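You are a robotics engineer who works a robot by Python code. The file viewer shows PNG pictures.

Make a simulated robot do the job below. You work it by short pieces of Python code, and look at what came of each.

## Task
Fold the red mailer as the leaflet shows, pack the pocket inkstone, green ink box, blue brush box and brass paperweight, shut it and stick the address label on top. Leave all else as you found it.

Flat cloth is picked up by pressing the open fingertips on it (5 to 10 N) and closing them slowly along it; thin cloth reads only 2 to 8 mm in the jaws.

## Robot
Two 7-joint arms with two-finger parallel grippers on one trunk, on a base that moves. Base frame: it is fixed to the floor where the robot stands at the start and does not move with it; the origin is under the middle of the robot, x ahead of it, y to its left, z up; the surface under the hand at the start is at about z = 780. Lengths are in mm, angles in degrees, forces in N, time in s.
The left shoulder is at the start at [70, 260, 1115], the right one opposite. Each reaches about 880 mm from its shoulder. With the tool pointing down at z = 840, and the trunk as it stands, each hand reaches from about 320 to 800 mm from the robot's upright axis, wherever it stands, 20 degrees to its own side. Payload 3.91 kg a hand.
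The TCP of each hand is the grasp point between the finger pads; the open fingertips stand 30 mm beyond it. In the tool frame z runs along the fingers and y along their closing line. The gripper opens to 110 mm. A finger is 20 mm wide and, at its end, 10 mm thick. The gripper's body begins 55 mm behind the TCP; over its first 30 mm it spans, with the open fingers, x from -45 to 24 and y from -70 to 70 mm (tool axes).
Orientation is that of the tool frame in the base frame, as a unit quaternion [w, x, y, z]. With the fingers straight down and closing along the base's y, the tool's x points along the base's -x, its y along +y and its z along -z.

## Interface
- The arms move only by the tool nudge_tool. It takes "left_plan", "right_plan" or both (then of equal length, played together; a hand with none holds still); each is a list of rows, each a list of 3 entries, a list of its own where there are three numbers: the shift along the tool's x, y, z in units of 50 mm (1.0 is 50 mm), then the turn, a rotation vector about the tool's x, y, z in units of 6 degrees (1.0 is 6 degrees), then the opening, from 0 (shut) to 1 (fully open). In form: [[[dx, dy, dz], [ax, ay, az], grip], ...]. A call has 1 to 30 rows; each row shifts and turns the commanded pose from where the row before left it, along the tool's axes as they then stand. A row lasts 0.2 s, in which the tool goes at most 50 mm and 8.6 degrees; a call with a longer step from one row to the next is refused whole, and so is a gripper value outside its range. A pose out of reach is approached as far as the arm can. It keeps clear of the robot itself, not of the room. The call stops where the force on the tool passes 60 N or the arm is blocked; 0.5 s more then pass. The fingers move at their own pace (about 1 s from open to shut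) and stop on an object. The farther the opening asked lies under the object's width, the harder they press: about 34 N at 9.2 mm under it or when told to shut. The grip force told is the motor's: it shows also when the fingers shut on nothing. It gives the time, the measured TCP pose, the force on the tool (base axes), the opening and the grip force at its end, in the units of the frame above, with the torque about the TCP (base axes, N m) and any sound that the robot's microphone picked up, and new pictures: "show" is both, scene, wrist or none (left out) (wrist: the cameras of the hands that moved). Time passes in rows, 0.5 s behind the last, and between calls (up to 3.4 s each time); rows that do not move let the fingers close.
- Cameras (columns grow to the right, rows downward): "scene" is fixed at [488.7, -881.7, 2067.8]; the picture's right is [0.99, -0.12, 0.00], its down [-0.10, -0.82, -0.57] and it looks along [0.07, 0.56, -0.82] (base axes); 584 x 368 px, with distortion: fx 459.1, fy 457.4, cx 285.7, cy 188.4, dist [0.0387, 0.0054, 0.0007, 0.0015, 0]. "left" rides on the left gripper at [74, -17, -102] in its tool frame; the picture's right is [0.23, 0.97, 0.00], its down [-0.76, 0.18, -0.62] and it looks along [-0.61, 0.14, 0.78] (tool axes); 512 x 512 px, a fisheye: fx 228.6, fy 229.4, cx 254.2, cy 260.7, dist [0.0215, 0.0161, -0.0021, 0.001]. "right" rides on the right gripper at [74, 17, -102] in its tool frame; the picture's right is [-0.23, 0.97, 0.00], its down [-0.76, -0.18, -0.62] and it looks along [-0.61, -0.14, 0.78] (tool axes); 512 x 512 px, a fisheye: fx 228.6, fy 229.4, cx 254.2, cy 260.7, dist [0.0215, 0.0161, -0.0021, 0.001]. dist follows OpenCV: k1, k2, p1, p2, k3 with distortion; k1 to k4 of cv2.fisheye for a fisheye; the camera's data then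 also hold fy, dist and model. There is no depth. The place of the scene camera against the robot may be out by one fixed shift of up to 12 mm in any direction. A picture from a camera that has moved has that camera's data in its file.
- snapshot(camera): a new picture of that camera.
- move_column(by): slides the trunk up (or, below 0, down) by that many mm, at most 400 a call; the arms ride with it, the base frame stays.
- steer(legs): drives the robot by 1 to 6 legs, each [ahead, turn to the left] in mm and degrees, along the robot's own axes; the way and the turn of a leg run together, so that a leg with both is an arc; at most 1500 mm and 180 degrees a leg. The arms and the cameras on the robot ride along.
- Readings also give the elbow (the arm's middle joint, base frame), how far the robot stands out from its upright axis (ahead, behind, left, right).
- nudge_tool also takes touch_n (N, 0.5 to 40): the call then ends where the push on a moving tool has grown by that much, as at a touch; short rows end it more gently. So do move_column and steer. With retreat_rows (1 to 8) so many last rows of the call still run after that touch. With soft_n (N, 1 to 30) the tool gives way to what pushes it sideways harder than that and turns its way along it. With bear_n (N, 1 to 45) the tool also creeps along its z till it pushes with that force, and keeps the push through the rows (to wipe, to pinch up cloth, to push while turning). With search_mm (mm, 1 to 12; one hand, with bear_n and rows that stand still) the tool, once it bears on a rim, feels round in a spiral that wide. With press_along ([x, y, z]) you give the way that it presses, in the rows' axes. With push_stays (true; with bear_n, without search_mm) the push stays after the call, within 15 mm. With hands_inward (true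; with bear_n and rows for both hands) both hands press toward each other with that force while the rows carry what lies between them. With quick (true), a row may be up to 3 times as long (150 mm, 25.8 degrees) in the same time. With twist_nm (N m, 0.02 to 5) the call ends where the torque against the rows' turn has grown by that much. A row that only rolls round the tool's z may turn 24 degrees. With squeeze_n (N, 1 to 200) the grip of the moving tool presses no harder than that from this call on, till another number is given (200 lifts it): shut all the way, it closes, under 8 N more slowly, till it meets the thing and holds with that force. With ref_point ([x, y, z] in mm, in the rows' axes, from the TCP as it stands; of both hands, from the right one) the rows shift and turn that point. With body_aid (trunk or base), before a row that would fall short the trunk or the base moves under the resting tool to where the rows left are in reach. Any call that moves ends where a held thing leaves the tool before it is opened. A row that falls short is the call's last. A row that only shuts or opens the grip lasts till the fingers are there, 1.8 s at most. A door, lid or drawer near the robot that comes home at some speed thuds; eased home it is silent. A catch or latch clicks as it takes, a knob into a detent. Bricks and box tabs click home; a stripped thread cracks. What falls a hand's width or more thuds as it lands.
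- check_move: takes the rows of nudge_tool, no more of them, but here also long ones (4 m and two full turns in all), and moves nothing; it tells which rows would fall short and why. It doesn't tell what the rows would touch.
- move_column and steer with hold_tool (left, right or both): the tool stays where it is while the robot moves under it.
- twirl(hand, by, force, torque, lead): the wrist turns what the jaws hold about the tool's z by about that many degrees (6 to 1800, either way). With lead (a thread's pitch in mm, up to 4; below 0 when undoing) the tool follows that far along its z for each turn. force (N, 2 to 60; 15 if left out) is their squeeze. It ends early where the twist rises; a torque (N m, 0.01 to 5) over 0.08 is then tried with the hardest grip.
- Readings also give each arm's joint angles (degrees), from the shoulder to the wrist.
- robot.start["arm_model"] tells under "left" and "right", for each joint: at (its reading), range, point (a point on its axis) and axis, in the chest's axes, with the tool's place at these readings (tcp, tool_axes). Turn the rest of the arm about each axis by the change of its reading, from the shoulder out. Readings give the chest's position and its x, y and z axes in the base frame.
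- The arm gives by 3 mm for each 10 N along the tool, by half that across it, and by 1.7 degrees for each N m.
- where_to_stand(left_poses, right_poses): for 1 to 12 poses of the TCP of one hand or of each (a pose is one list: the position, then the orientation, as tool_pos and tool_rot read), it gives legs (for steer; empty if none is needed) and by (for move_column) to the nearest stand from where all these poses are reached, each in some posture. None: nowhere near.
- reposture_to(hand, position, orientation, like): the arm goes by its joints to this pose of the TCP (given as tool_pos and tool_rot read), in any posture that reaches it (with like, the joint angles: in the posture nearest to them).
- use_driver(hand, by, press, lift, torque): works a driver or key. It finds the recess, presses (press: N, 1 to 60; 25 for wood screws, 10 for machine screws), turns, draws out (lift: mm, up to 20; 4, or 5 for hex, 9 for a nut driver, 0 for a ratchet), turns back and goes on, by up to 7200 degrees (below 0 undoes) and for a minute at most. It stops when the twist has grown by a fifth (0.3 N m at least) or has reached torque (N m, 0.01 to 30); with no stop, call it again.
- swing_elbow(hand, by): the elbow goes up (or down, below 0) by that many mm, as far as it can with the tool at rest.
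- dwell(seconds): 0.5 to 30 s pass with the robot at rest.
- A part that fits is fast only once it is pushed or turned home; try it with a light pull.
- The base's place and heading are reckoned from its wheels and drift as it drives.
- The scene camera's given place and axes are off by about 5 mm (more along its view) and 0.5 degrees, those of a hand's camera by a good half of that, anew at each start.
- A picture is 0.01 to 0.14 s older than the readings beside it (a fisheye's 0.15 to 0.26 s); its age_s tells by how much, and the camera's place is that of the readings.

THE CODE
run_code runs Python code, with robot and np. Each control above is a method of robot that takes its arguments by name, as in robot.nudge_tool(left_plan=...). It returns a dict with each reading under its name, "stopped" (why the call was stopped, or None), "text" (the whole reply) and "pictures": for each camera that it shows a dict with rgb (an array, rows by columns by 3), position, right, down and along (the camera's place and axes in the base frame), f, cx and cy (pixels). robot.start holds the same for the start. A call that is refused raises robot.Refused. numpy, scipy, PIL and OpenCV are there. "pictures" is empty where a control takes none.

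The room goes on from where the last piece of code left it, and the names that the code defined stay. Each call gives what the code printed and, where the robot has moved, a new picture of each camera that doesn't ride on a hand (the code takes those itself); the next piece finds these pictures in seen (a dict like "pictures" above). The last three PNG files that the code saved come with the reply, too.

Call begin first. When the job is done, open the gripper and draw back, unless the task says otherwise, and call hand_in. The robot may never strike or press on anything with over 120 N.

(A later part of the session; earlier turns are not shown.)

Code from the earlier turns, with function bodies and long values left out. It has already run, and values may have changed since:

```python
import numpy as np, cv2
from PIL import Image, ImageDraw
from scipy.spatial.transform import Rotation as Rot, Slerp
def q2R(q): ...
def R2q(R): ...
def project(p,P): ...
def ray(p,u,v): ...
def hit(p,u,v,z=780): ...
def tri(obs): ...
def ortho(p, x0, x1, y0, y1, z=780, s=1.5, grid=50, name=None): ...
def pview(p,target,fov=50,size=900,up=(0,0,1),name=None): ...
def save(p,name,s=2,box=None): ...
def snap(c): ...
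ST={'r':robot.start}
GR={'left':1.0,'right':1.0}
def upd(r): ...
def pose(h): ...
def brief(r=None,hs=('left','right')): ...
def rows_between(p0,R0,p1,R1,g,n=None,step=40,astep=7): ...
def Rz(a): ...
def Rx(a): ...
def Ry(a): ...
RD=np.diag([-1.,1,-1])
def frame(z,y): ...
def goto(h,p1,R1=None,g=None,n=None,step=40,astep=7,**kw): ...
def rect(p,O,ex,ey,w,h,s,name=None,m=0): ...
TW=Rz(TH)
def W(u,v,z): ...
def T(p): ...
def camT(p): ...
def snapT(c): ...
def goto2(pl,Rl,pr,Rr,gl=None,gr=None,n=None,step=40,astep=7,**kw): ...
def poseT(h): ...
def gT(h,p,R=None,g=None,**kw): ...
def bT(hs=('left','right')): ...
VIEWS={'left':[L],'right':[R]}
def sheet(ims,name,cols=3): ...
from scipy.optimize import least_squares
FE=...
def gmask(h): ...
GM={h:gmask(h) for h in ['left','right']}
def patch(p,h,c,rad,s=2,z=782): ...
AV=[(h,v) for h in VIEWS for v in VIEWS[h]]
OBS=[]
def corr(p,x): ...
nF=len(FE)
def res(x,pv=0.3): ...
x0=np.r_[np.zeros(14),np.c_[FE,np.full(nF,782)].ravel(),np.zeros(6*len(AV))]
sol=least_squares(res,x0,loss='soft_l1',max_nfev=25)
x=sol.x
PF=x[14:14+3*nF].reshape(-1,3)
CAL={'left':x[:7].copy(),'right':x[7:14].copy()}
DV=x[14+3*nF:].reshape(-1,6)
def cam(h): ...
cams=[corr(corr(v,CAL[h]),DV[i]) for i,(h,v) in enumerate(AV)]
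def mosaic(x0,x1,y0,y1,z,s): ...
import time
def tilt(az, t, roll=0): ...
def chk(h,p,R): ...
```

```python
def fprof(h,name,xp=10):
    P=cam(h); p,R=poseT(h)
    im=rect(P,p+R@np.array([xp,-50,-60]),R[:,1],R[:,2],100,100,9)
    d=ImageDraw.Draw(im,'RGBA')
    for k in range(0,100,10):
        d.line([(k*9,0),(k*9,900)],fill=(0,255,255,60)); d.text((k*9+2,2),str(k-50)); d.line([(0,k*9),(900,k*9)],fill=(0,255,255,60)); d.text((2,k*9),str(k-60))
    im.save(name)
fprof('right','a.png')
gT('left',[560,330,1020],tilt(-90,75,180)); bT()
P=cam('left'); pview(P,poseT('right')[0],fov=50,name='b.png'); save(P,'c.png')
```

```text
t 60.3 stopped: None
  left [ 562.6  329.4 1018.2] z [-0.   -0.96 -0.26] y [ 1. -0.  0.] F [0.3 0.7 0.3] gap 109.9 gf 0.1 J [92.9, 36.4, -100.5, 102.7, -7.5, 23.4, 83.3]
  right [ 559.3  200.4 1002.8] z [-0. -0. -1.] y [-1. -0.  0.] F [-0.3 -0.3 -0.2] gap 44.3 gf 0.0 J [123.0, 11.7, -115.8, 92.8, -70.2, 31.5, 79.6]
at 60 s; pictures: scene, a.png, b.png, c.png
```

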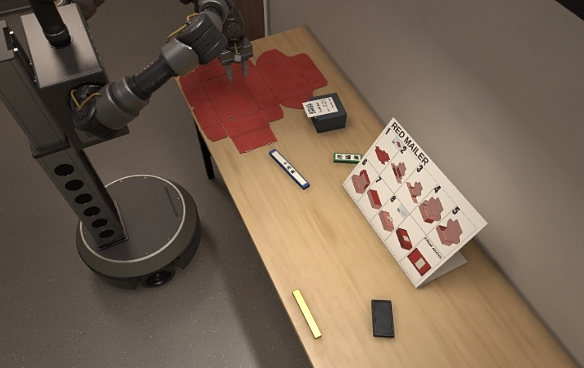

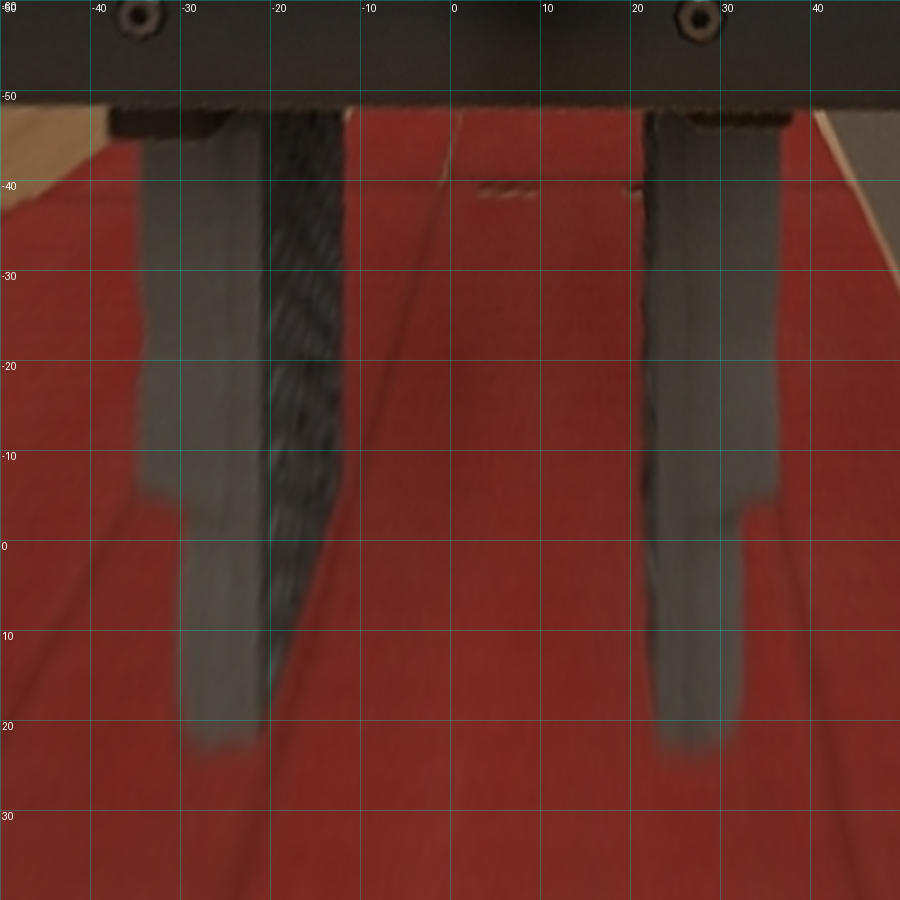

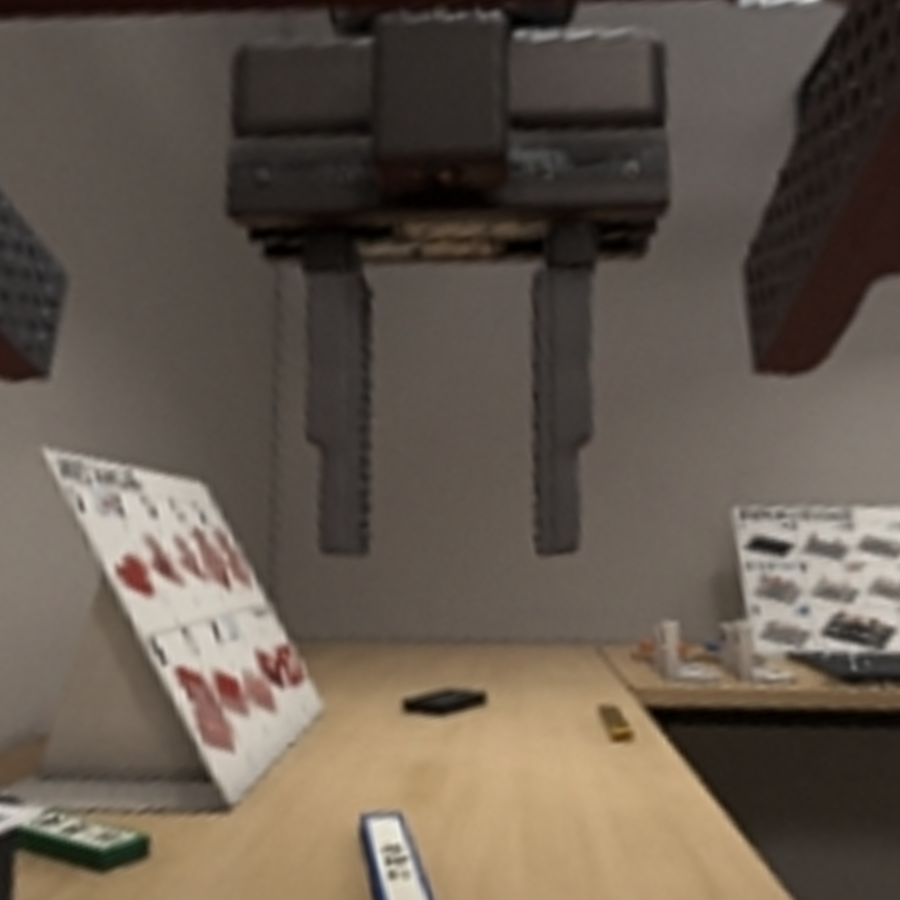

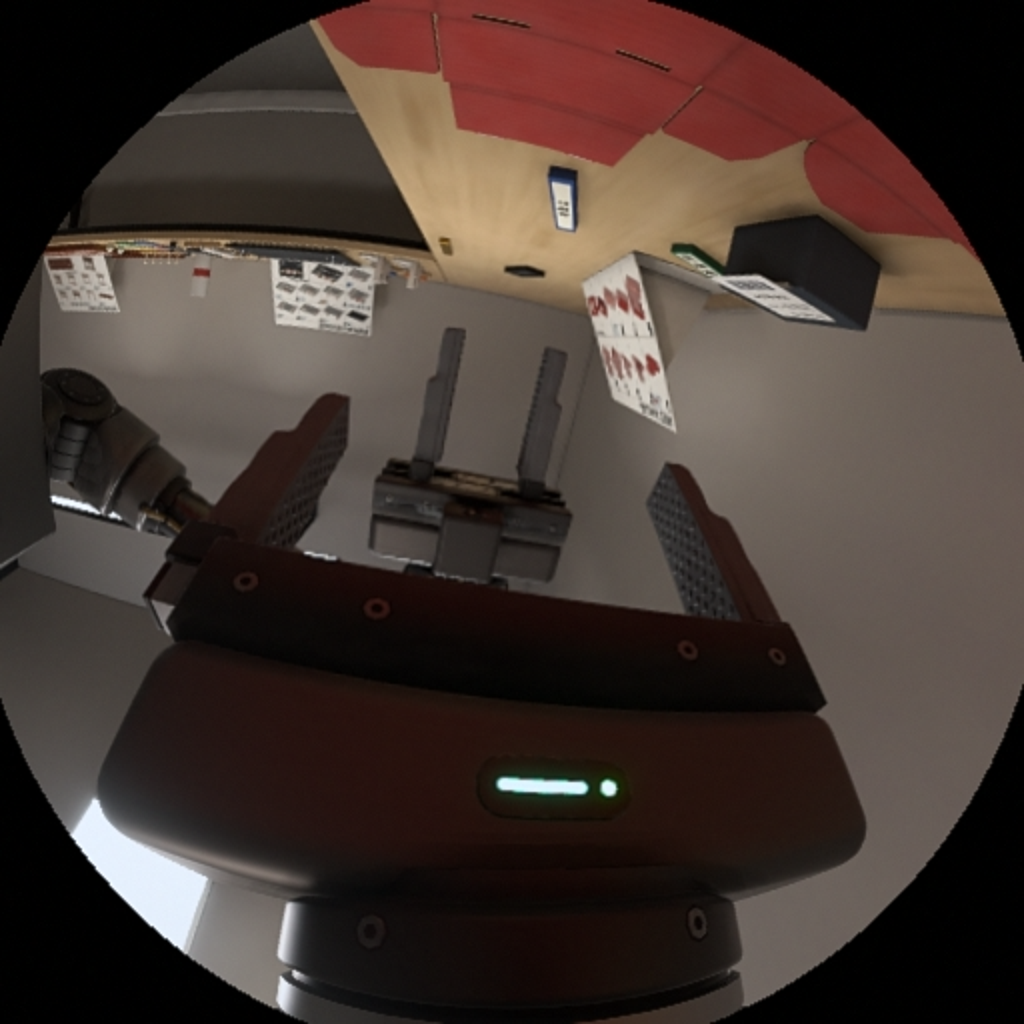

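```python
def toolgrid(P,h,plane,name,rng=(-110,110,-240,50),s=4):
    p,R=poseT(h); a=R[:,0] if plane=='x' else R[:,1]
    im=rect(P,p+a*rng[0]+R[:,2]*rng[2],a,R[:,2],rng[1]-rng[0],rng[3]-rng[2],s)
    im=im.point(lambda v:min(255,v*1.8))
    d=ImageDraw.Draw(im,'RGBA')
    for k in range(rng[0],rng[1],10): d.line([((k-rng[0])*s,0),((k-rng[0])*s,im.height)],fill=(0,255,255,50)); d.text(((k-rng[0])*s+2,2),str(k))
    for k in range(rng[2],rng[3],10): d.line([(0,(k-rng[2])*s),(im.width,(k-rng[2])*s)],fill=(0,255,255,50)); d.text((2,(k-rng[2])*s),str(k))
    im.save(name)
gT('right',[560,200,940],Rz(90)@RD,g=0); upd(robot.dwell(seconds=1))
toolgrid(cam('left'),'right','y','a.png')
gT('right',[560,200,940],Rz(5)@RD); upd(robot.dwell(seconds=0.5)); bT()
toolgrid(cam('left'),'right','x','b.png')
```

```text
t 65.7 stopped: None
  left [ 561.9  329.3 1018.9] z [ 0.   -0.96 -0.26] y [ 1.   -0.    0.01] F [-0.2  0.5  0.6] gap 109.9 gf 0.0 J [92.9, 36.5, -100.5, 102.8, -7.5, 23.3, 83.2]
  right [561.7 197.5 936.8] z [ 0.  0. -1.] y [-0.09  1.    0.  ] F [ 0.1 -0.4  0.3] gap 0.0 gf 23.4 J [113.2, 13.4, -111.8, 93.7, -72.5, 21.5, 164.9]
   left_mean force : [0.03, -0.1, 0.2]
   right_mean force : [-0.14, -0.18, 0.31]
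at 66 s; pictures: scene, a.png, b.png
```

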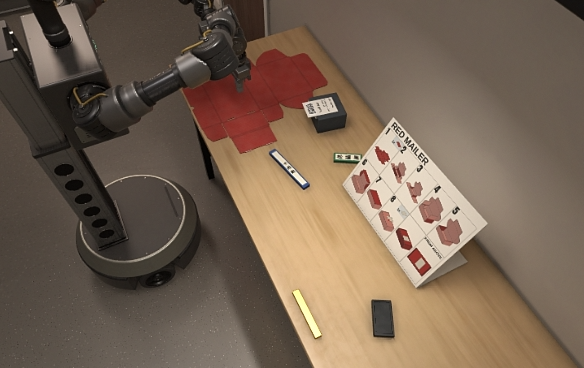

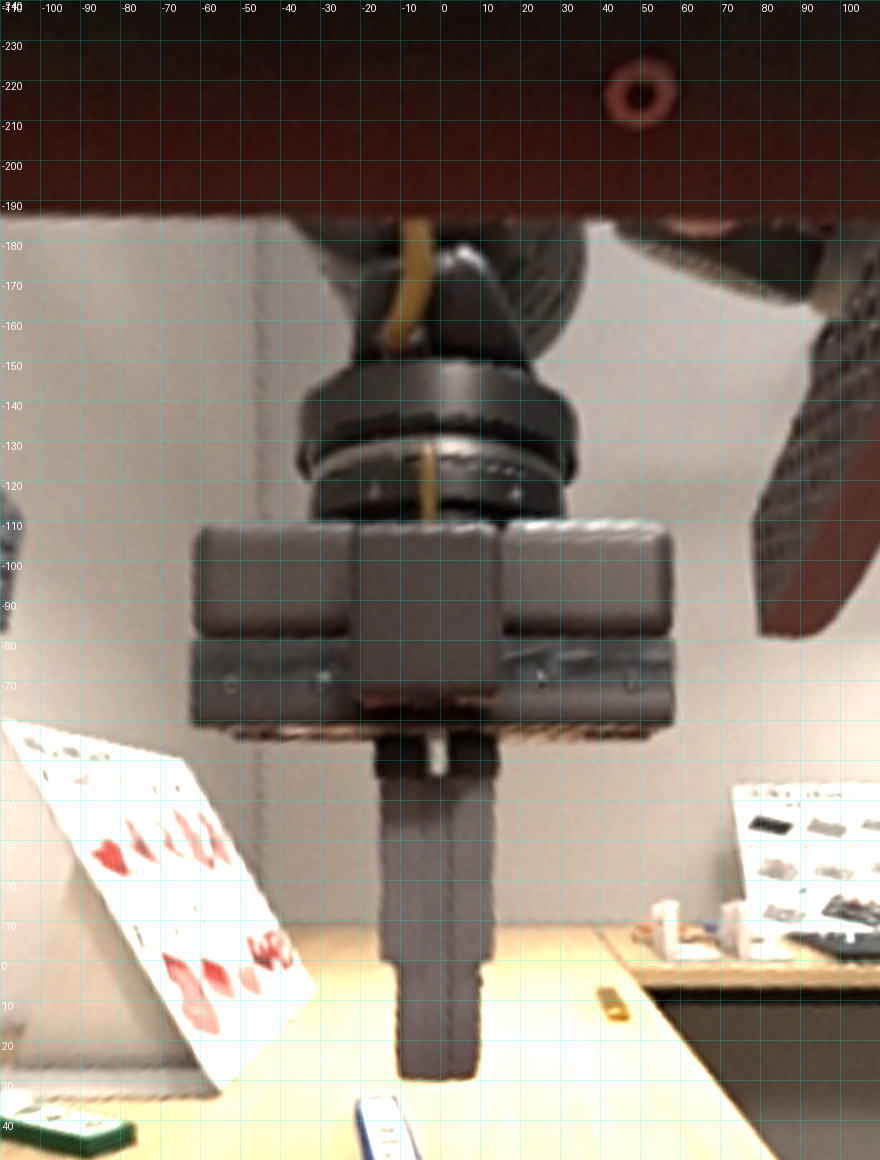

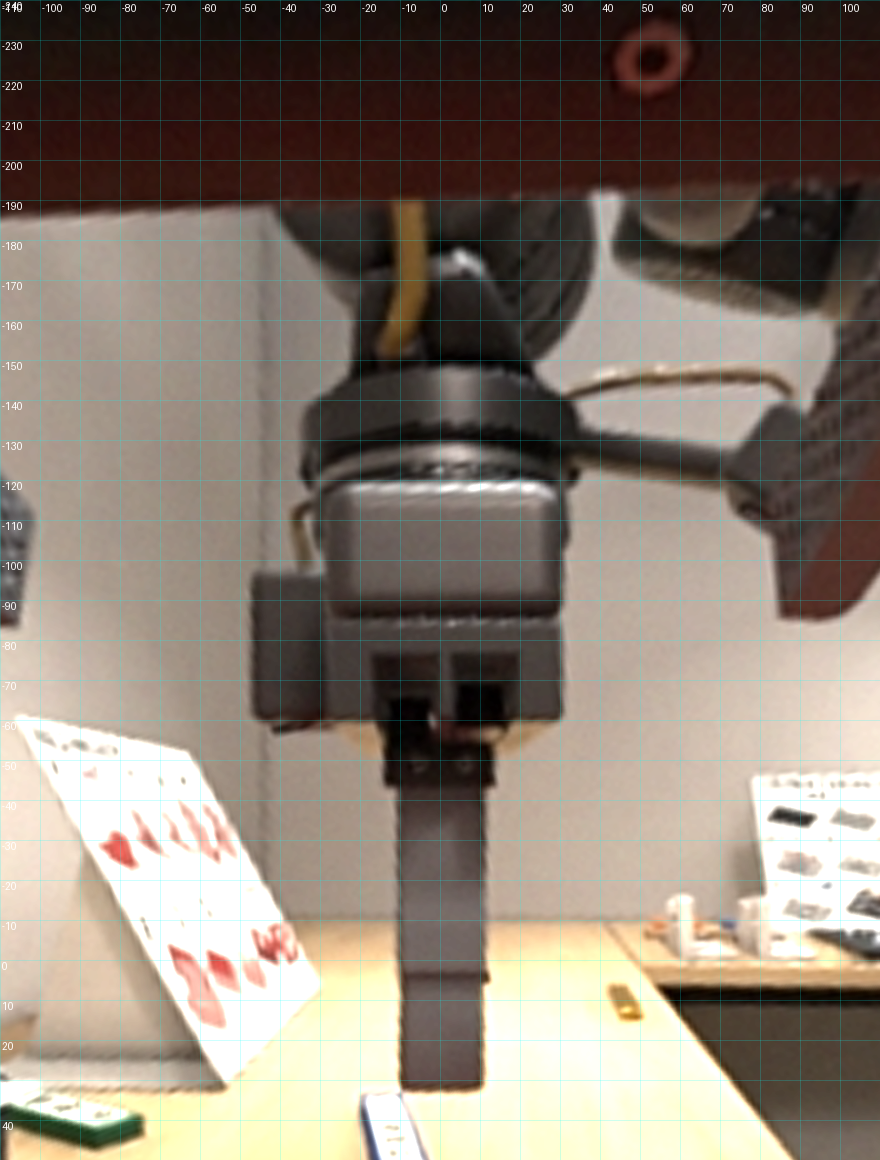

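```python
gT('left',[560,480,1000],Rz(-90)@RD,g=0)
def probe(h,u,v,R=None,z0=822,dz=18,tn=2):
    gT(h,[u,v,z0],R)
    r=gT(h,[u,v,z0-dz],R,step=1.5,touch_n=tn)
    r=upd(robot.dwell(seconds=0.6)); p,_=poseT(h); F=T(r[h+'_mean force'])
    print(h,np.round(p,1),np.round(F,1),'surface',round(p[2]-30,1))
    gT(h,[u,v,z0],R)
gT('right',[440,60,900],Rz(90)@RD)
probe('right',440,60,Rz(90)@RD)
probe('right',555,40,Rz(90)@RD)
probe('right',555,260,Rz(90)@RD)
bT()
```

```text
STOP stopped in row 11 (right hand): the force on the tool changed by as much as was asked; the commanded pose now lies on the row's line, as far along as the tool got
right [440.5  57.1 809.8] [-0.2  0.   0.7] surface 779.8
STOP stopped in row 7 (right hand): the force on the tool changed by as much as was asked; the commanded pose now lies on the row's line, as far along as the tool got
right [556.4  39.9 812.9] [-0.2  0.5  0.7] surface 782.9
STOP stopped in row 7 (right hand): the force on the tool changed by as much as was asked; the commanded pose now lies on the row's line, as far along as the tool got
right [554.5 260.9 813.3] [-0.2  0.6  0.6] surface 783.3
t 85.8 stopped: None
  left [559.4 482.9 997.7] z [ 0. -0. -1.] y [ 1. -0.  0.] F [-0.9  0.3 -0.7] gap 0.1 gf 24.3 J [129.3, 15.3, -127.7, 97.3, -59.8, 34.1, 78.1]
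  right [554.1 260.6 822.8] z [ 0. -0. -1.] y [-1.   -0.01 -0.  ] F [ 0.4  0.6 -0.1] gap 0.0 gf 23.4 J [101.5, 4.0, -115.6, 87.5, -65.7, 12.4, 83.7]
at 86 s; pictures: scene
```

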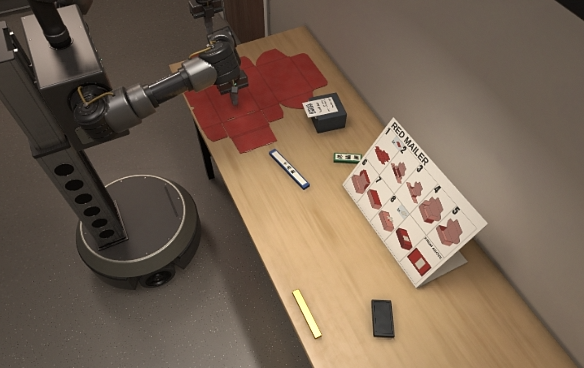

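```python
lib3 = r'''
from scipy.optimize import least_squares
# ---- mailer model: box frame a (back +), b (left +), origin at floor centre, mid thickness
def mir(P): return [(a,-b) for a,b in P]
PAN={}
def addp(n,par,pt,ax,poly): PAN[n]=dict(par=par,pt=np.array([pt[0],pt[1],0.]),ax=np.array([ax[0],ax[1],0.]),poly=np.array([(a,b,0.) for a,b in poly]))
addp('floor',None,(0,0),(0,0),[(-79,-125),(79,-125),(79,125),(-79,125)])
addp('F','floor',(-79,0),(0,1),[(-79,-122.5),(-159.5,-122.5),(-159.5,-10),(-149.5,0),(-159.5,10),(-159.5,122.5),(-79,122.5)])
addp('B','floor',(79,0),(0,-1),[(79,-122.5),(160,-122.5),(160,122.5),(79,122.5)])
addp('lid','B',(160,0),(0,-1),[(160,-114.5),(315,-114.5),(315,114.5),(160,114.5)])
addp('tuck','lid',(315,0),(0,-1),[(315,-110),(371,-110),(385,-104),(390.5,-90),(390.5,90),(385,104),(371,110),(315,110)])
for s,n in [(1,'L'),(-1,'R')]:
    f=(lambda P:P) if s>0 else mir
    addp('eF'+n,'F',(0,s*122.5),(s,0),f([(-81.5,122.5),(-81.5,192),(-86,197),(-141.5,197),(-153.5,172),(-157.5,122.5)]))
    addp('eB'+n,'B',(0,s*122.5),(s,0),f([(82,122.5),(82,192),(86.5,197),(142,197),(154.5,172),(157.5,122.5)]))
    addp('d'+n,'lid',(0,s*114.5),(s,0),f([(163,114.5),(164.5,126),(170,138),(180,150),(200,167),(229,186),(284,186),(307.5,114.5)]))
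    addp('S'+n,'floor',(0,s*125),(s,0),f([(-80,125),(-80,207),(80,207),(80,125)]))
    addp('sp'+n,'S'+n,(0,s*207),(s,0),f([(-76,207),(-76,214.5),(76,214.5),(76,207)]))
    addp('I'+n,'sp'+n,(0,s*214.5),(s,0),f([(-76,214.5),(-73.5,293),(-54,293),(-54,296),(-29,296),(-29,293),(29,293),(29,296),(54,296),(54,293),(73.5,293),(76,214.5)]))
BX=dict(u=555.5,v=318.0,yaw=0.0,z=781.5,rx=0.,ry=0.)
for n in PAN:
    if n!='floor': BX[n]=0.0
def ptf(n,B=None):
    B=B or BX
    if n=='floor': return Rz(B['yaw'])@Ry(B['ry'])@Rx(B['rx']),np.array([B['u'],B['v'],B['z']])
    q=PAN[n]; R,t=ptf(q['par'],B); r=Rot.from_rotvec(q['ax']*np.radians(B[n])).as_matrix()
    return R@r, t+R@(q['pt']-r@q['pt'])
def ppt(n,a,b,c=0,B=None):
    R,t=ptf(n,B); return R@np.array([a,b,c],float)+t
def bw(a,b,z): return Rz(BX['yaw'])@np.array([a,b,0.])+np.array([BX['u'],BX['v'],z])
def wb(p):
    q=Rz(-BX['yaw'])@(np.asarray(p,float)-np.array([BX['u'],BX['v'],0])); return q
def outline(n,B=None,c=0,step=6):
    R,t=ptf(n,B); P=PAN[n]['poly']; out=[]
    for i in range(len(P)):
        a,b=P[i],P[(i+1)%len(P)]; k=max(1,int(np.linalg.norm(b-a)/step))
        out+= [a+(b-a)*j/k for j in range(k)]
    out=np.array(out+[P[0]])+[0,0,c]; return out@R.T+t
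def overlay(p,name=None,s=2,box=None,B=None,only=None,gain=1.25,wire=True):
    im=Image.fromarray(p['rgb']); box=box or (0,0,im.width,im.height)
    im=im.crop(box); im=im.resize((int(im.width*s),int(im.height*s)),Image.BICUBIC).point(lambda v:min(255,v*gain))
    d=ImageDraw.Draw(im,'RGBA')
    if wire:
      for n in (only or PAN):
        uv=project(p,outline(n,B)); ok=uv[:,0]>-900; uv=(uv+0.5-box[:2])*s
        for i in range(len(uv)-1):
            if ok[i] and ok[i+1]: d.line([tuple(uv[i]),tuple(uv[i+1])],fill=(0,255,255,150))
    if name: im.save(name)
    return im
def fitbox(obs,keys,apply=True):
    # obs: (cam,(u,v) pixel,panel,a,b[,c])
    def f(x):
        B=dict(BX); B.update(zip(keys,x))
        return np.concatenate([project(o[0],ppt(o[2],*o[3:],B=B))-np.array(o[1]) for o in obs]+[(x-x0)*1e-3])
    x0=np.array([BX[k] for k in keys],float); s=least_squares(f,x0)
    print({k:round(float(v),1) for k,v in zip(keys,s.x)},'res',np.round(s.fun[:2*len(obs)],1))
    if apply: BX.update(zip(keys,map(float,s.x)))
# ---- motion with tracked commanded pose (table frame)
CMD={}
def resync(h=None):
    for k in ([h] if h else ['left','right']): CMD[k]=poseT(k)
def plan(h,wps,step,astep,start=None):
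    p,R=start or CMD[h]; g=GR[h]; rows=[]; poses=[]
    for w in wps:
        p1=np.array(w[0],float); R1=R if len(w)<2 or w[1] is None else w[1]
        if len(w)>2 and w[2] is not None: g=w[2]
        rr=rows_between(p,R,p1,R1,g,w[3] if len(w)>3 else None,step,astep); rows+=rr
        rv=Rot.from_matrix(R.T@R1).as_rotvec()
        poses+=[(p+(p1-p)*(i+1)/len(rr),R@Rot.from_rotvec(rv*(i+1)/len(rr)).as_matrix()) for i in range(len(rr))]
        p,R=p1,R1
    return rows,poses
import re
def after_stop(h,r,p0,poses):
    pm,Rm=poseT(h); m=re.search(r'row (\d+)',r['stopped'] or '')
    if m and "on the row's line" in r['stopped']:
        i=min(int(m.group(1)),len(poses))-1; a=p0[0] if i==0 else poses[i-1][0]; b=poses[i][0]; d=b-a
        if np.linalg.norm(d)>1e-6 and Rot.from_matrix(poses[i][1].T@Rm).magnitude()<0.02:
            d=d/np.linalg.norm(d); CMD[h]=(a+d*((pm-a)@d),poses[i][1]); return
    CMD[h]=(pm,Rm)
def mv(h,wps,step=40,astep=7,quiet=False,**kw):
    rows,poses=plan(h,wps,step,astep)
    for i in range(0,len(rows),30):
        p0=CMD[h]; r=upd(robot.nudge_tool(**{h+'_plan':rows[i:i+30]},**kw)); GR[h]=rows[i:i+30][-1][2]
        if r['stopped']:
            if not quiet: print('STOP',r['stopped'])
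            after_stop(h,r,p0,poses[i:i+30]); break
        CMD[h]=poses[i:i+30][-1]
    notes(r); return r
def notes(r):
    for k in r:
        if k not in robot.start and 'joints allow' not in k and 'mean force' not in k: print('  >>',k,':',r[k])
def go(h,p,R=None,g=None,**kw): return mv(h,[(p,R,g)],**kw)
def rel(h,d,R=None,g=None,**kw): return mv(h,[(CMD[h][0]+np.array(d,float),R,g)],**kw)
def grip(h,g,**kw): return mv(h,[(CMD[h][0],None,g,1)],**kw)
def ck(h,wps,start=None):
    rows,_=plan(h,wps,150,25)
    return robot.check_move(**{h+'_plan':rows[:30]})['text']
def force(sec=0.6):
    r=upd(robot.dwell(seconds=sec)); notes(r); return {h:T(r[h+'_mean force']) for h in ['left','right']}
def st(hs=('left','right')):
    r=ST['r']
    for h in hs:
        p,R=poseT(h); e=p-CMD[h][0]; er=np.degrees(Rot.from_matrix(R@CMD[h][1].T).as_rotvec())
        F=r.get(h+'_mean force',r[h+'_wrist_force'])
        print(' ',h,np.round(p,1),'err',np.round(e,1),np.round(er,1),'F',np.round(T(F),1),'gap',r[h+'_finger_gap'],'gf',r[h+'_gripper_force'],'J',np.round(r[h+'_joint angles']).astype(int))
'''
open('lib3.py','w').write(lib3); exec(lib3)
np.set_printoptions(suppress=True,linewidth=160)
resync()
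E={'left':[],'right':[]}
for h,c in [('right',np.array([555,200,900.])),('left',np.array([555,450,930.]))]:
    for d in [(0,0,0),(20,0,0),(0,0,0),(0,20,0),(0,0,0),(0,0,20),(0,0,0),(-20,-20,-20),(0,0,0)]:
        go(h,c+d,Rz(90 if h=='right' else -90)@RD); p,R=poseT(h); E[h].append(np.r_[p-CMD[h][0],np.degrees(Rot.from_matrix(R@CMD[h][1].T).as_rotvec())])
    print(h,np.round(E[h],1))
overlay(cam('right'),'a.png')
```

```text
right [[ 1.8  1.4 -1.6  0.  -0.   0.1]
 [ 2.7  3.3 -0.3 -0.1  0.1  0.1]
 [ 1.9  0.5  1.4 -0.1  0.1 -0. ]
 [ 2.   0.6 -0.7 -0.1  0.2  0.1]
 [ 1.4  1.8 -1.5 -0.1  0.1  0.1]
 [ 1.4  1.7  1.2 -0.1  0.2  0.1]
 [ 1.1  1.1 -0.4 -0.1  0.2  0.1]
 [ 0.9  0.2  3.1 -0.1  0.2  0.1]
 [ 0.6 -0.4  3.6 -0.3  0.2  0.1]]
left [[-1.6  1.7  2.   0.1  0.1  0.1]
 [-0.   0.2  3.2 -0.   0.   0.1]
 [-0.4  1.6 -1.1 -0.1 -0.1  0.1]
 [-0.1  1.2 -0.1 -0.1 -0.1  0.1]
 [ 1.6  1.6  0.9 -0.   0.   0.1]
 [ 2.2  0.3 -1.4 -0.1 -0.1  0.1]
 [ 1.8  1.7 -0.5 -0.1 -0.1  0.1]
 [ 2.2  0.7  0.7  0.1 -0.1  0.1]
 [ 0.2  3.1  0.  -0.   0.   0.1]]
at 100 s; pictures: scene, a.png
```

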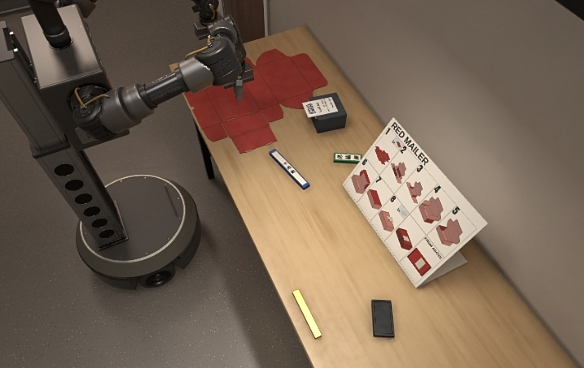

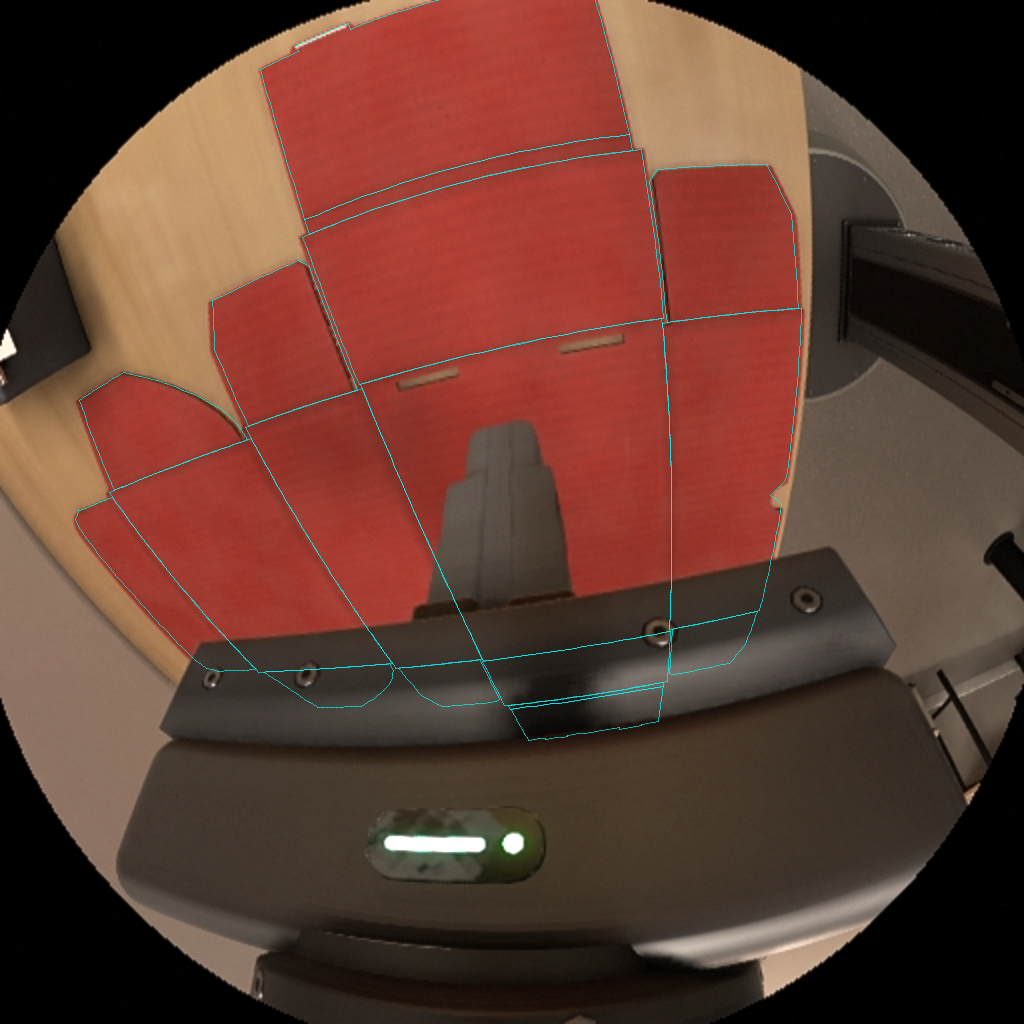

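```python
h='right'
st([h])
for i in range(3): force(1.0); st([h])
for i in range(2): rel(h,[0,0,0]); st([h])
for i in range(3): rel(h,[0,0,-1]); st([h])
for i in range(3): rel(h,[0,0,1]); st([h])
rel(h,[0,30,0],step=5); st([h]); force(1); st([h])
rel(h,[0,-30,0],step=5); st([h]); force(1); st([h])
rel(h,[0,0,-30],step=5); st([h]); force(1); st([h])
rel(h,[0,0,30],step=5); st([h]); force(1); st([h])
```

```text
right [555.5 198.3 902.7] err [ 0.5 -1.7  2.7] [-0.1  0.2  0.1] F [-0.2  0.1  0.3] gap 0.0 gf 22.7 J [ 110   14 -113   95  -70   18   82]
  right [555.3 198.6 902.8] err [ 0.3 -1.4  2.8] [-0.1  0.2  0.1] F [-0.1  0.   0. ] gap 0.0 gf 23.6 J [ 110   14 -113   95  -70   18   82]
  right [555.3 198.6 902.8] err [ 0.3 -1.4  2.8] [-0.1  0.2  0.1] F [-0.3  0.3 -0.4] gap 0.0 gf 23.5 J [ 110   14 -113   95  -70   18   82]
  right [555.3 198.6 902.8] err [ 0.3 -1.4  2.8] [-0.1  0.2  0.1] F [ 0.  -0.1 -0.3] gap 0.0 gf 23.1 J [ 110   14 -113   95  -70   18   82]
  right [555.4 198.7 902.8] err [ 0.4 -1.3  2.8] [-0.1  0.2  0.1] F [-0.3  0.1  0.1] gap 0.0 gf 23.4 J [ 110   14 -113   95  -70   18   82]
  right [555.4 198.7 902.8] err [ 0.4 -1.3  2.8] [-0.1  0.2  0.1] F [ 0.4 -0.4  0.1] gap 0.0 gf 23.4 J [ 110   14 -113   95  -70   18   82]
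  right [554.9 200.3 899.5] err [-0.1  0.3  0.5] [-0.1  0.2  0.1] F [ 0.3 -0.2  0.2] gap 0.0 gf 23.2 J [ 110   13 -113   95  -70   18   82]
  right [557.2 200.9 900.2] err [2.2 0.9 2.2] [-0.1  0.2  0.1] F [-0.8  0.6 -0.3] gap 0.0 gf 23.8 J [ 110   13 -113   95  -70   18   82]
  right [557.8 199.9 898.5] err [ 2.8 -0.1  1.5] [-0.1  0.2  0.1] F [ 0.4  0.4 -0.6] gap 0.0 gf 24.0 J [ 110   13 -113   95  -70   18   81]
  right [555.8 199.9 897.9] err [ 0.8 -0.1 -0.1] [-0.1  0.2  0.1] F [0.2 0.6 0.9] gap 0.0 gf 23.3 J [ 110   13 -113   95  -70   18   81]
  right [557.3 200.3 898.9] err [ 2.3  0.3 -0.1] [-0.1  0.2  0.1] F [ 0.3 -0.2  0.1] gap 0.0 gf 23.3 J [ 110   13 -113   95  -70   18   81]
  right [556.5 200.3 900.2] err [1.5 0.3 0.2] [-0.1  0.2  0.1] F [ 0.1  0.8 -0.3] gap 0.0 gf 23.2 J [ 110   13 -113   95  -70   18   81]
  right [556.7 229.  900.1] err [ 1.7 -1.   0.1] [-0.1  0.2  0.1] F [-0.   0.2  0.3] gap 0.0 gf 23.0 J [ 109    9 -112   92  -71   18   83]
  right [556.7 229.1 899.9] err [ 1.7 -0.9 -0.1] [-0.1  0.2  0.1] F [-0.1  0.2  0. ] gap 0.0 gf 23.2 J [ 109    9 -112   92  -71   18   83]
  right [557.  200.  899.1] err [ 2.   0.  -0.9] [-0.   0.3  0.1] F [ 0.4  0.6 -0.4] gap 0.0 gf 23.2 J [ 110   13 -114   95  -70   18   81]
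  right [557.  200.1 898.8] err [ 2.   0.1 -1.2] [-0.1  0.2  0.1] F [ 0.2 -0.2 -0. ] gap 0.0 gf 23.4 J [ 110   13 -114   95  -70   18   81]
  right [555.8 199.3 868.4] err [ 0.8 -0.7 -1.6] [-0.1  0.2  0.1] F [-0.   0.9  0.1] gap 0.0 gf 22.9 J [ 107   13 -114   95  -68   15   82]
  right [555.7 199.4 868.8] err [ 0.7 -0.6 -1.2] [-0.1  0.2  0.1] F [ 0.  -0.1  0.2] gap 0.0 gf 23.7 J [ 107   13 -114   95  -68   15   82]
  right [556.8 200.  899.5] err [ 1.8 -0.  -0.5] [-0.1  0.2  0.1] F [-0.6  0.3 -0.3] gap 0.0 gf 23.6 J [ 110   13 -113   94  -70   18   81]
  right [556.7 200.1 899.3] err [ 1.7  0.1 -0.7] [-0.1  0.2  0.1] F [-0.1  0.1  0.1] gap 0.0 gf 23.5 J [ 110   13 -113   94  -70   18   81]
at 118 s; pictures: scene
```

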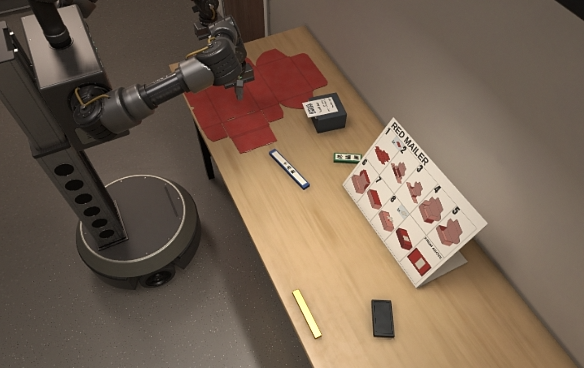

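```python
h='right'; ref=None
for i in range(6):
    mv(h,[(CMD[h][0]+[0,0,2],),(CMD[h][0],)]); force(0.5); P=cam(h)
    g=P['rgb'][100:230,140:330,1].astype(np.float32)
    if ref is None: ref=g
    print(np.round(cv2.phaseCorrelate(ref,g,cv2.createHanningWindow(g.shape[::-1],cv2.CV_32F))[0],2),np.round(poseT(h)[0]-CMD[h][0],1),np.round(P['position'],1),ST['r']['chest position'])
```

```text
[-0.   0.5] [ 2.9 -0.8 -0.9] [ 540.5  129.7 1000.4] [-81.1, 302.6, 1110.1]
[-0.67  1.28] [ 3.1  0.3 -1.4] [ 541.   129.3 1000.1] [-81.2, 302.5, 1110.1]
[-0.52  1.19] [ 3.4  0.3 -1.5] [ 541.3  129.3 1000. ] [-81.1, 302.6, 1110.1]
[-1.14  1.62] [ 1.2 -1.2 -0.4] [ 540.2  128.1 1000.1] [-81.1, 302.6, 1110.1]
[-0.72  0.57] [2.6 0.6 0.2] [540.6 129.5 999.2] [-81.1, 302.5, 1110.1]
[-1.44  1.4 ] [ 1.4 -0.1 -0.6] [ 540.3  128.4 1000.3] [-81.1, 302.5, 1110.1]
at 125 s; pictures: scene
```

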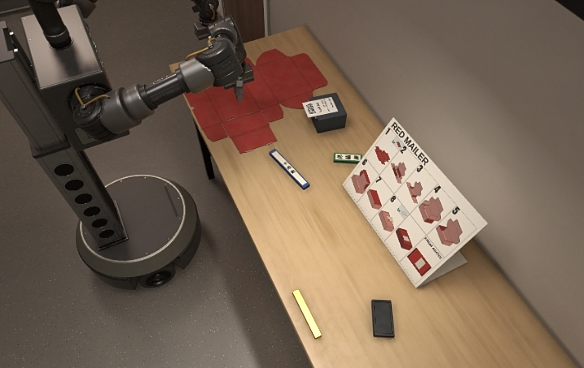

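```python
CMD['right']=(CMD['right'][0]+[1.8,0.2,-0.3],CMD['right'][1]); CMD['left']=(CMD['left'][0]+[0.6,1.4,0.3],CMD['left'][1])
RL=Rz(-90)@RD; RR=Rz(90)@RD
go('left',[520,680,1000],RL)
mv('right',[([615,318,860],RR,0.9),([615,318,820],)])
def press(h,N,dz=14,tn=2.5):
    rel(h,[0,0,-dz],step=1.5,touch_n=tn,quiet=True)
    for i in range(4):
        F=force(0.5)[h][2]
        if abs(F-N)<0.15*N+0.3: break
        rel(h,[0,0,-np.clip((N-F)*0.3,-4,4)])
    st([h])
press('right',6)
r=rel('right',[-30,119,0],step=6); st(['right'])
rel('right',[0,0,120],step=15)
BX['u']-=30; BX['v']+=119
force(.5); P=cam('right'); overlay(P,'a.png'); ortho(P,340,900,100,760,z=783,s=1.8,name='b.png')
```

```text
>> stopped in row 8 (right hand) : the force on the tool changed by as much as was asked; the commanded pose now lies on the row's line, as far along as the tool got
  right [615.6 316.7 813.5] err [ 0.6 -1.3  2.4] [-0.1 -0.1 -0.2] F [-1.3 -1.4  4.9] gap 99.2 gf 0.0 J [  98  -10 -121   58  -66   24   71]
  >> right hand out of reach, approached as far as the arm can : row 16 (row 16: joint 2 at its end (1 is at the shoulder); short by 4.0 mm and 0.0 degrees)
  right [593.4 402.3 812.8] err [  8.4 -34.7   1.7] [-0.1 -0.1 -0.2] F [ 1.6 -3.5 12.5] gap 99.5 gf 0.0 J [  96  -24 -123   44  -68   29   72]
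at 139 s; pictures: scene, a.png, b.png
```

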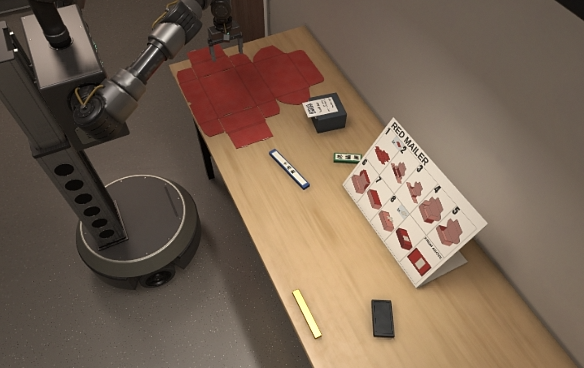

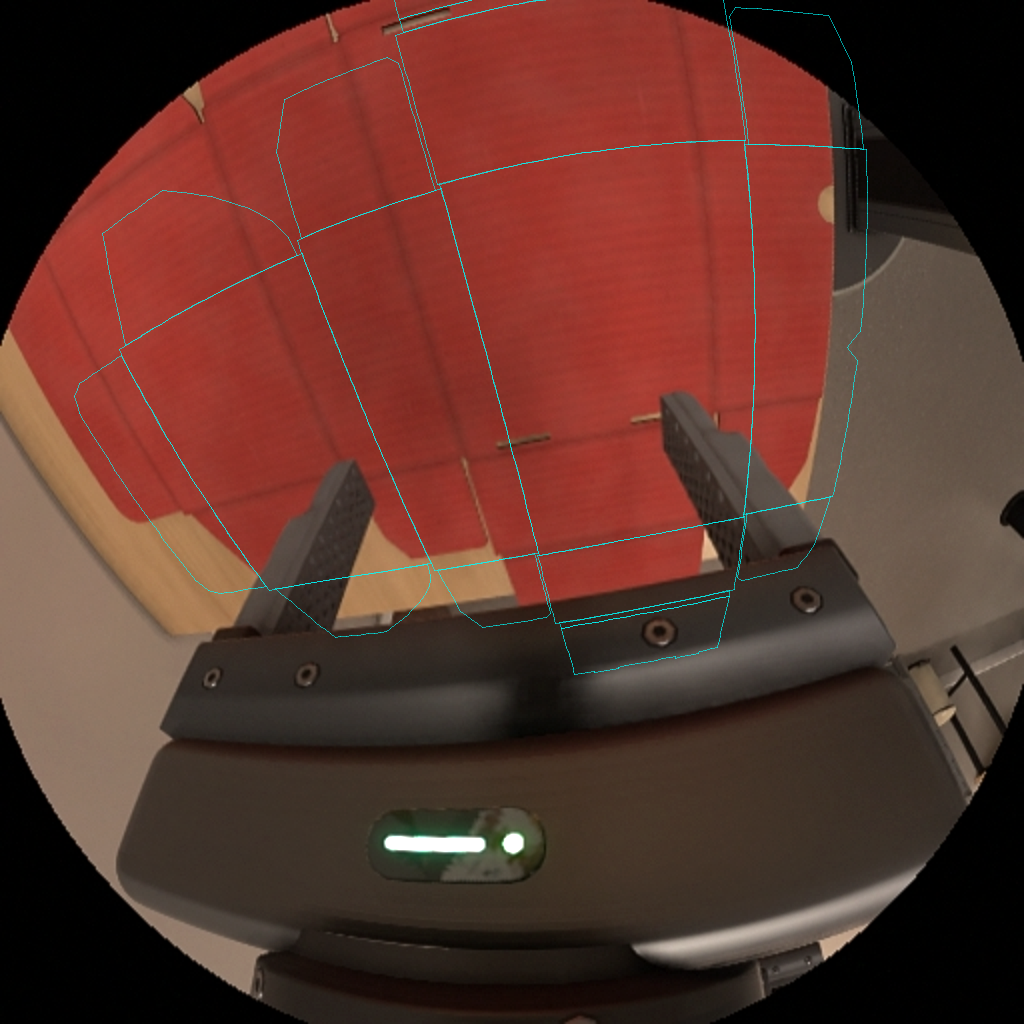

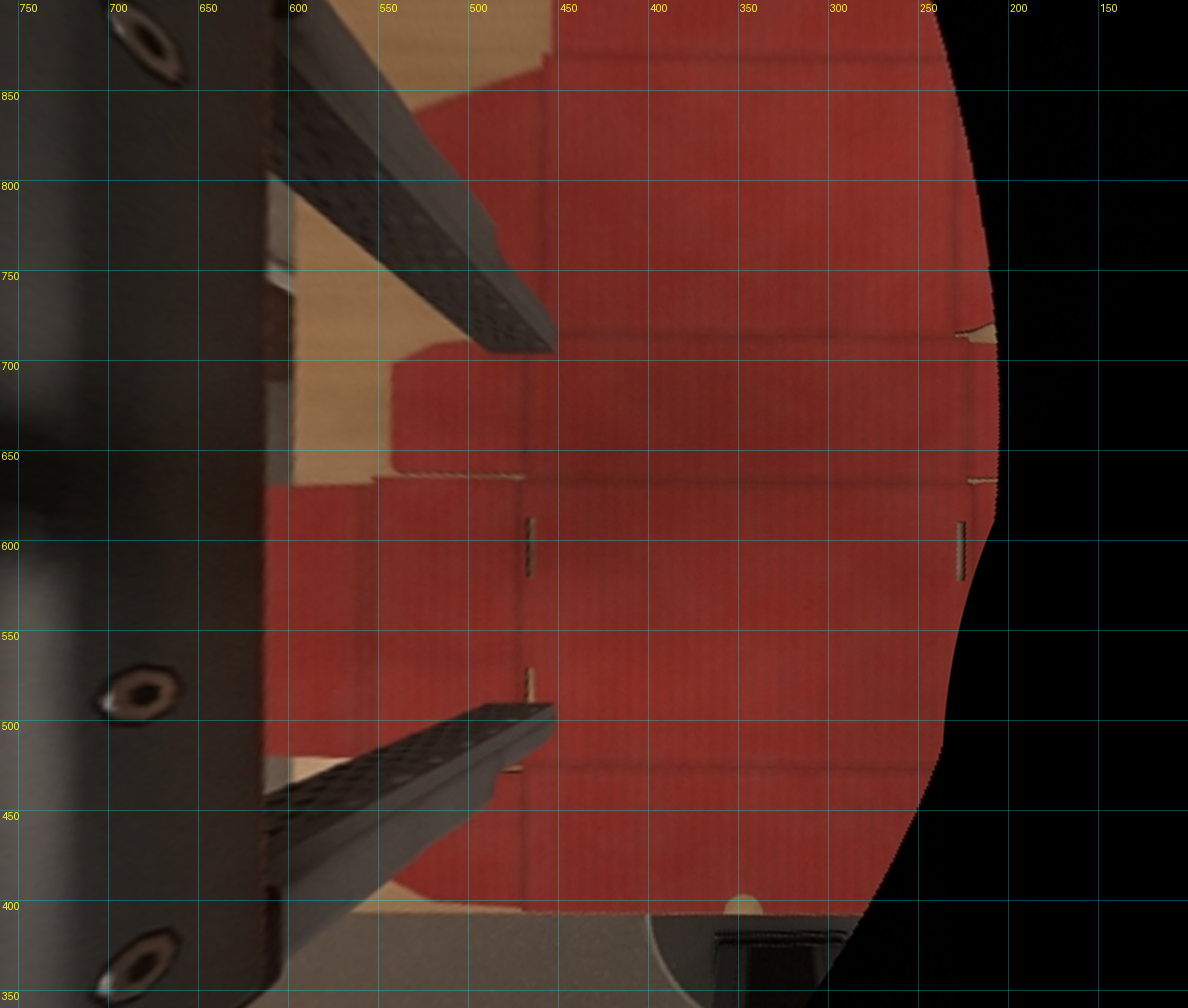

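```python
st()
lib4 = r'''
from scipy.optimize import minimize
def redmap(p):
    f=cv2.GaussianBlur(p['rgb'].astype(np.float32),(0,0),0.6); r,g,b=f[...,0],f[...,1],f[...,2]
    q=(g+1)/(r+1)
    red=np.clip((0.66-q)/0.2,0,1)*(r>25)
    wood=(q>0.6)&((b+1)/(r+1)<0.68)&(r>70)
    valid=(cv2.dilate((red>0.8).astype(np.uint8),np.ones((3,3)))>0)&((red>0.8)|(cv2.dilate(wood.astype(np.uint8),np.ones((3,3)))>0))|wood
    return red,valid.astype(np.float32)
def rmask(p,B,ss=2):
    H,Wd=p['rgb'].shape[:2]; m=np.zeros((H*ss,Wd*ss),np.uint8)
    for n in PAN:
        for c in (-1.2,1.2):
            O=outline(n,B,c,12); d=O-p['position']
            if p['model']=='fisheye':
                x=d@p['right'];y=d@p['down'];z=d@p['along'];r=np.hypot(x,y);th=np.minimum(np.arctan2(r,z),1.5);k=p['dist']
                td=th*(1+k[0]*th**2+k[1]*th**4+k[2]*th**6+k[3]*th**8); uv=np.stack([p['f']*x*td/r+p['cx'],p['fy']*y*td/r+p['cy']],1)
                if th.min()>1.2: continue
            else: uv=project(p,O)
            cv2.fillPoly(m,[np.round(((uv+0.5)*ss-0.5)*16).astype(np.int32)],255,cv2.LINE_8,4)
    return cv2.GaussianBlur(cv2.resize(m,(Wd,H),interpolation=cv2.INTER_AREA).astype(np.float32)/255,(0,0),0.8)
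def autofit(ps,keys,step=5,apply=True,maxfev=500):
    if isinstance(ps,dict): ps=[ps]
    rv=[redmap(p) for p in ps]
    def f(x):
        B=dict(BX); B.update(zip(keys,x))
        return sum((v*(rmask(p,B)-r)**2).sum() for p,(r,v) in zip(ps,rv))
    x0=np.array([BX[k] for k in keys],float); sim=[x0]+[x0+np.eye(len(keys))[i]*(step/3 if k=='yaw' else step) for i,k in enumerate(keys)]
    s=minimize(f,x0,method='Nelder-Mead',options=dict(initial_simplex=np.array(sim),xatol=0.1,fatol=1,maxfev=maxfev))
    print('fit',{k:round(float(v),1) for k,v in zip(keys,s.x)},'cost',round(f(x0)),'->',round(s.fun))
    if apply: BX.update(zip(keys,map(float,s.x)))
# ---- arm model
AM=robot.start['arm_model']
def fk(h,q,full=False):
    m=AM[h]; R=np.eye(3); t=np.zeros(3); pts=[];axs=[]
    for i in range(7):
        p=np.array(m['point'][i]); a=np.array(m['axis'][i]); a=a/np.linalg.norm(a)
        pts.append(R@p+t); axs.append(R@a)
        r=Rot.from_rotvec(a*np.radians(q[i]-m['at'][i])).as_matrix(); t=t+R@(p-r@p); R=R@r
    P=R@np.array(m['tcp'])+t; RT=R@np.array(m['tool_axes']).T
    return (P,RT,np.array(pts),np.array(axs)) if full else (P,RT)
def chest():
    r=ST['r']; return TW.T@np.array(r['chest position']), TW.T@np.array(r['chest axes']).T
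def jq(h): return np.array(ST['r'][h+'_joint angles'],float)
'''
open('lib4.py','w').write(lib4); exec(lib4)
c,C=chest(); print(c,C)
for h in ['left','right']:
    P_,R_=fk(h,jq(h)); print(c+C@P_,poseT(h)[0],np.round(C@R_,2))
BX.update(u=553,v=347)
t0=time.time(); autofit([P],['u','v','yaw']); print(time.time()-t0); overlay(P,'a.png')
```

```text
left [ 520.2  681.4 1001. ] err [0.2 1.4 1. ] [ 0.1 -0.1  0.1] F [-0.1  0.1 -0.3] gap 0.1 gf 23.6 J [ 135   41 -134  105  -71   29   56]
  right [591.5 402.8 930.2] err [  6.5 -34.2  -0.9] [-0.1  0.3 -0.1] F [0.1 0.2 0.2] gap 99.5 gf 0.1 J [ 110  -24 -121   46  -73   40   71]
[  18.55098774  313.74250725 1111.2       ] [[ 0.99998872 -0.00896446  0.0000628 ]
 [ 0.00896446  0.99998872  0.00018989]
 [-0.0001     -0.0002      1.        ]]
[ 519.66407148  682.14297337 1000.67422638] [ 520.17227826  681.43297611 1001.        ] [[-0.  1.  0.]
 [ 1.  0. -0.]
 [-0.  0. -1.]]
[591.60741232 406.10185971 929.63064021] [591.5055388 402.8454388 930.2      ] [[ 0.   -1.   -0.01]
 [-1.   -0.    0.  ]
 [-0.    0.01 -1.  ]]
fit {'u': 553.0, 'v': 346.6, 'yaw': -0.4} cost 622 -> 529
1.064635992050171
at 139 s; pictures: a.png
```

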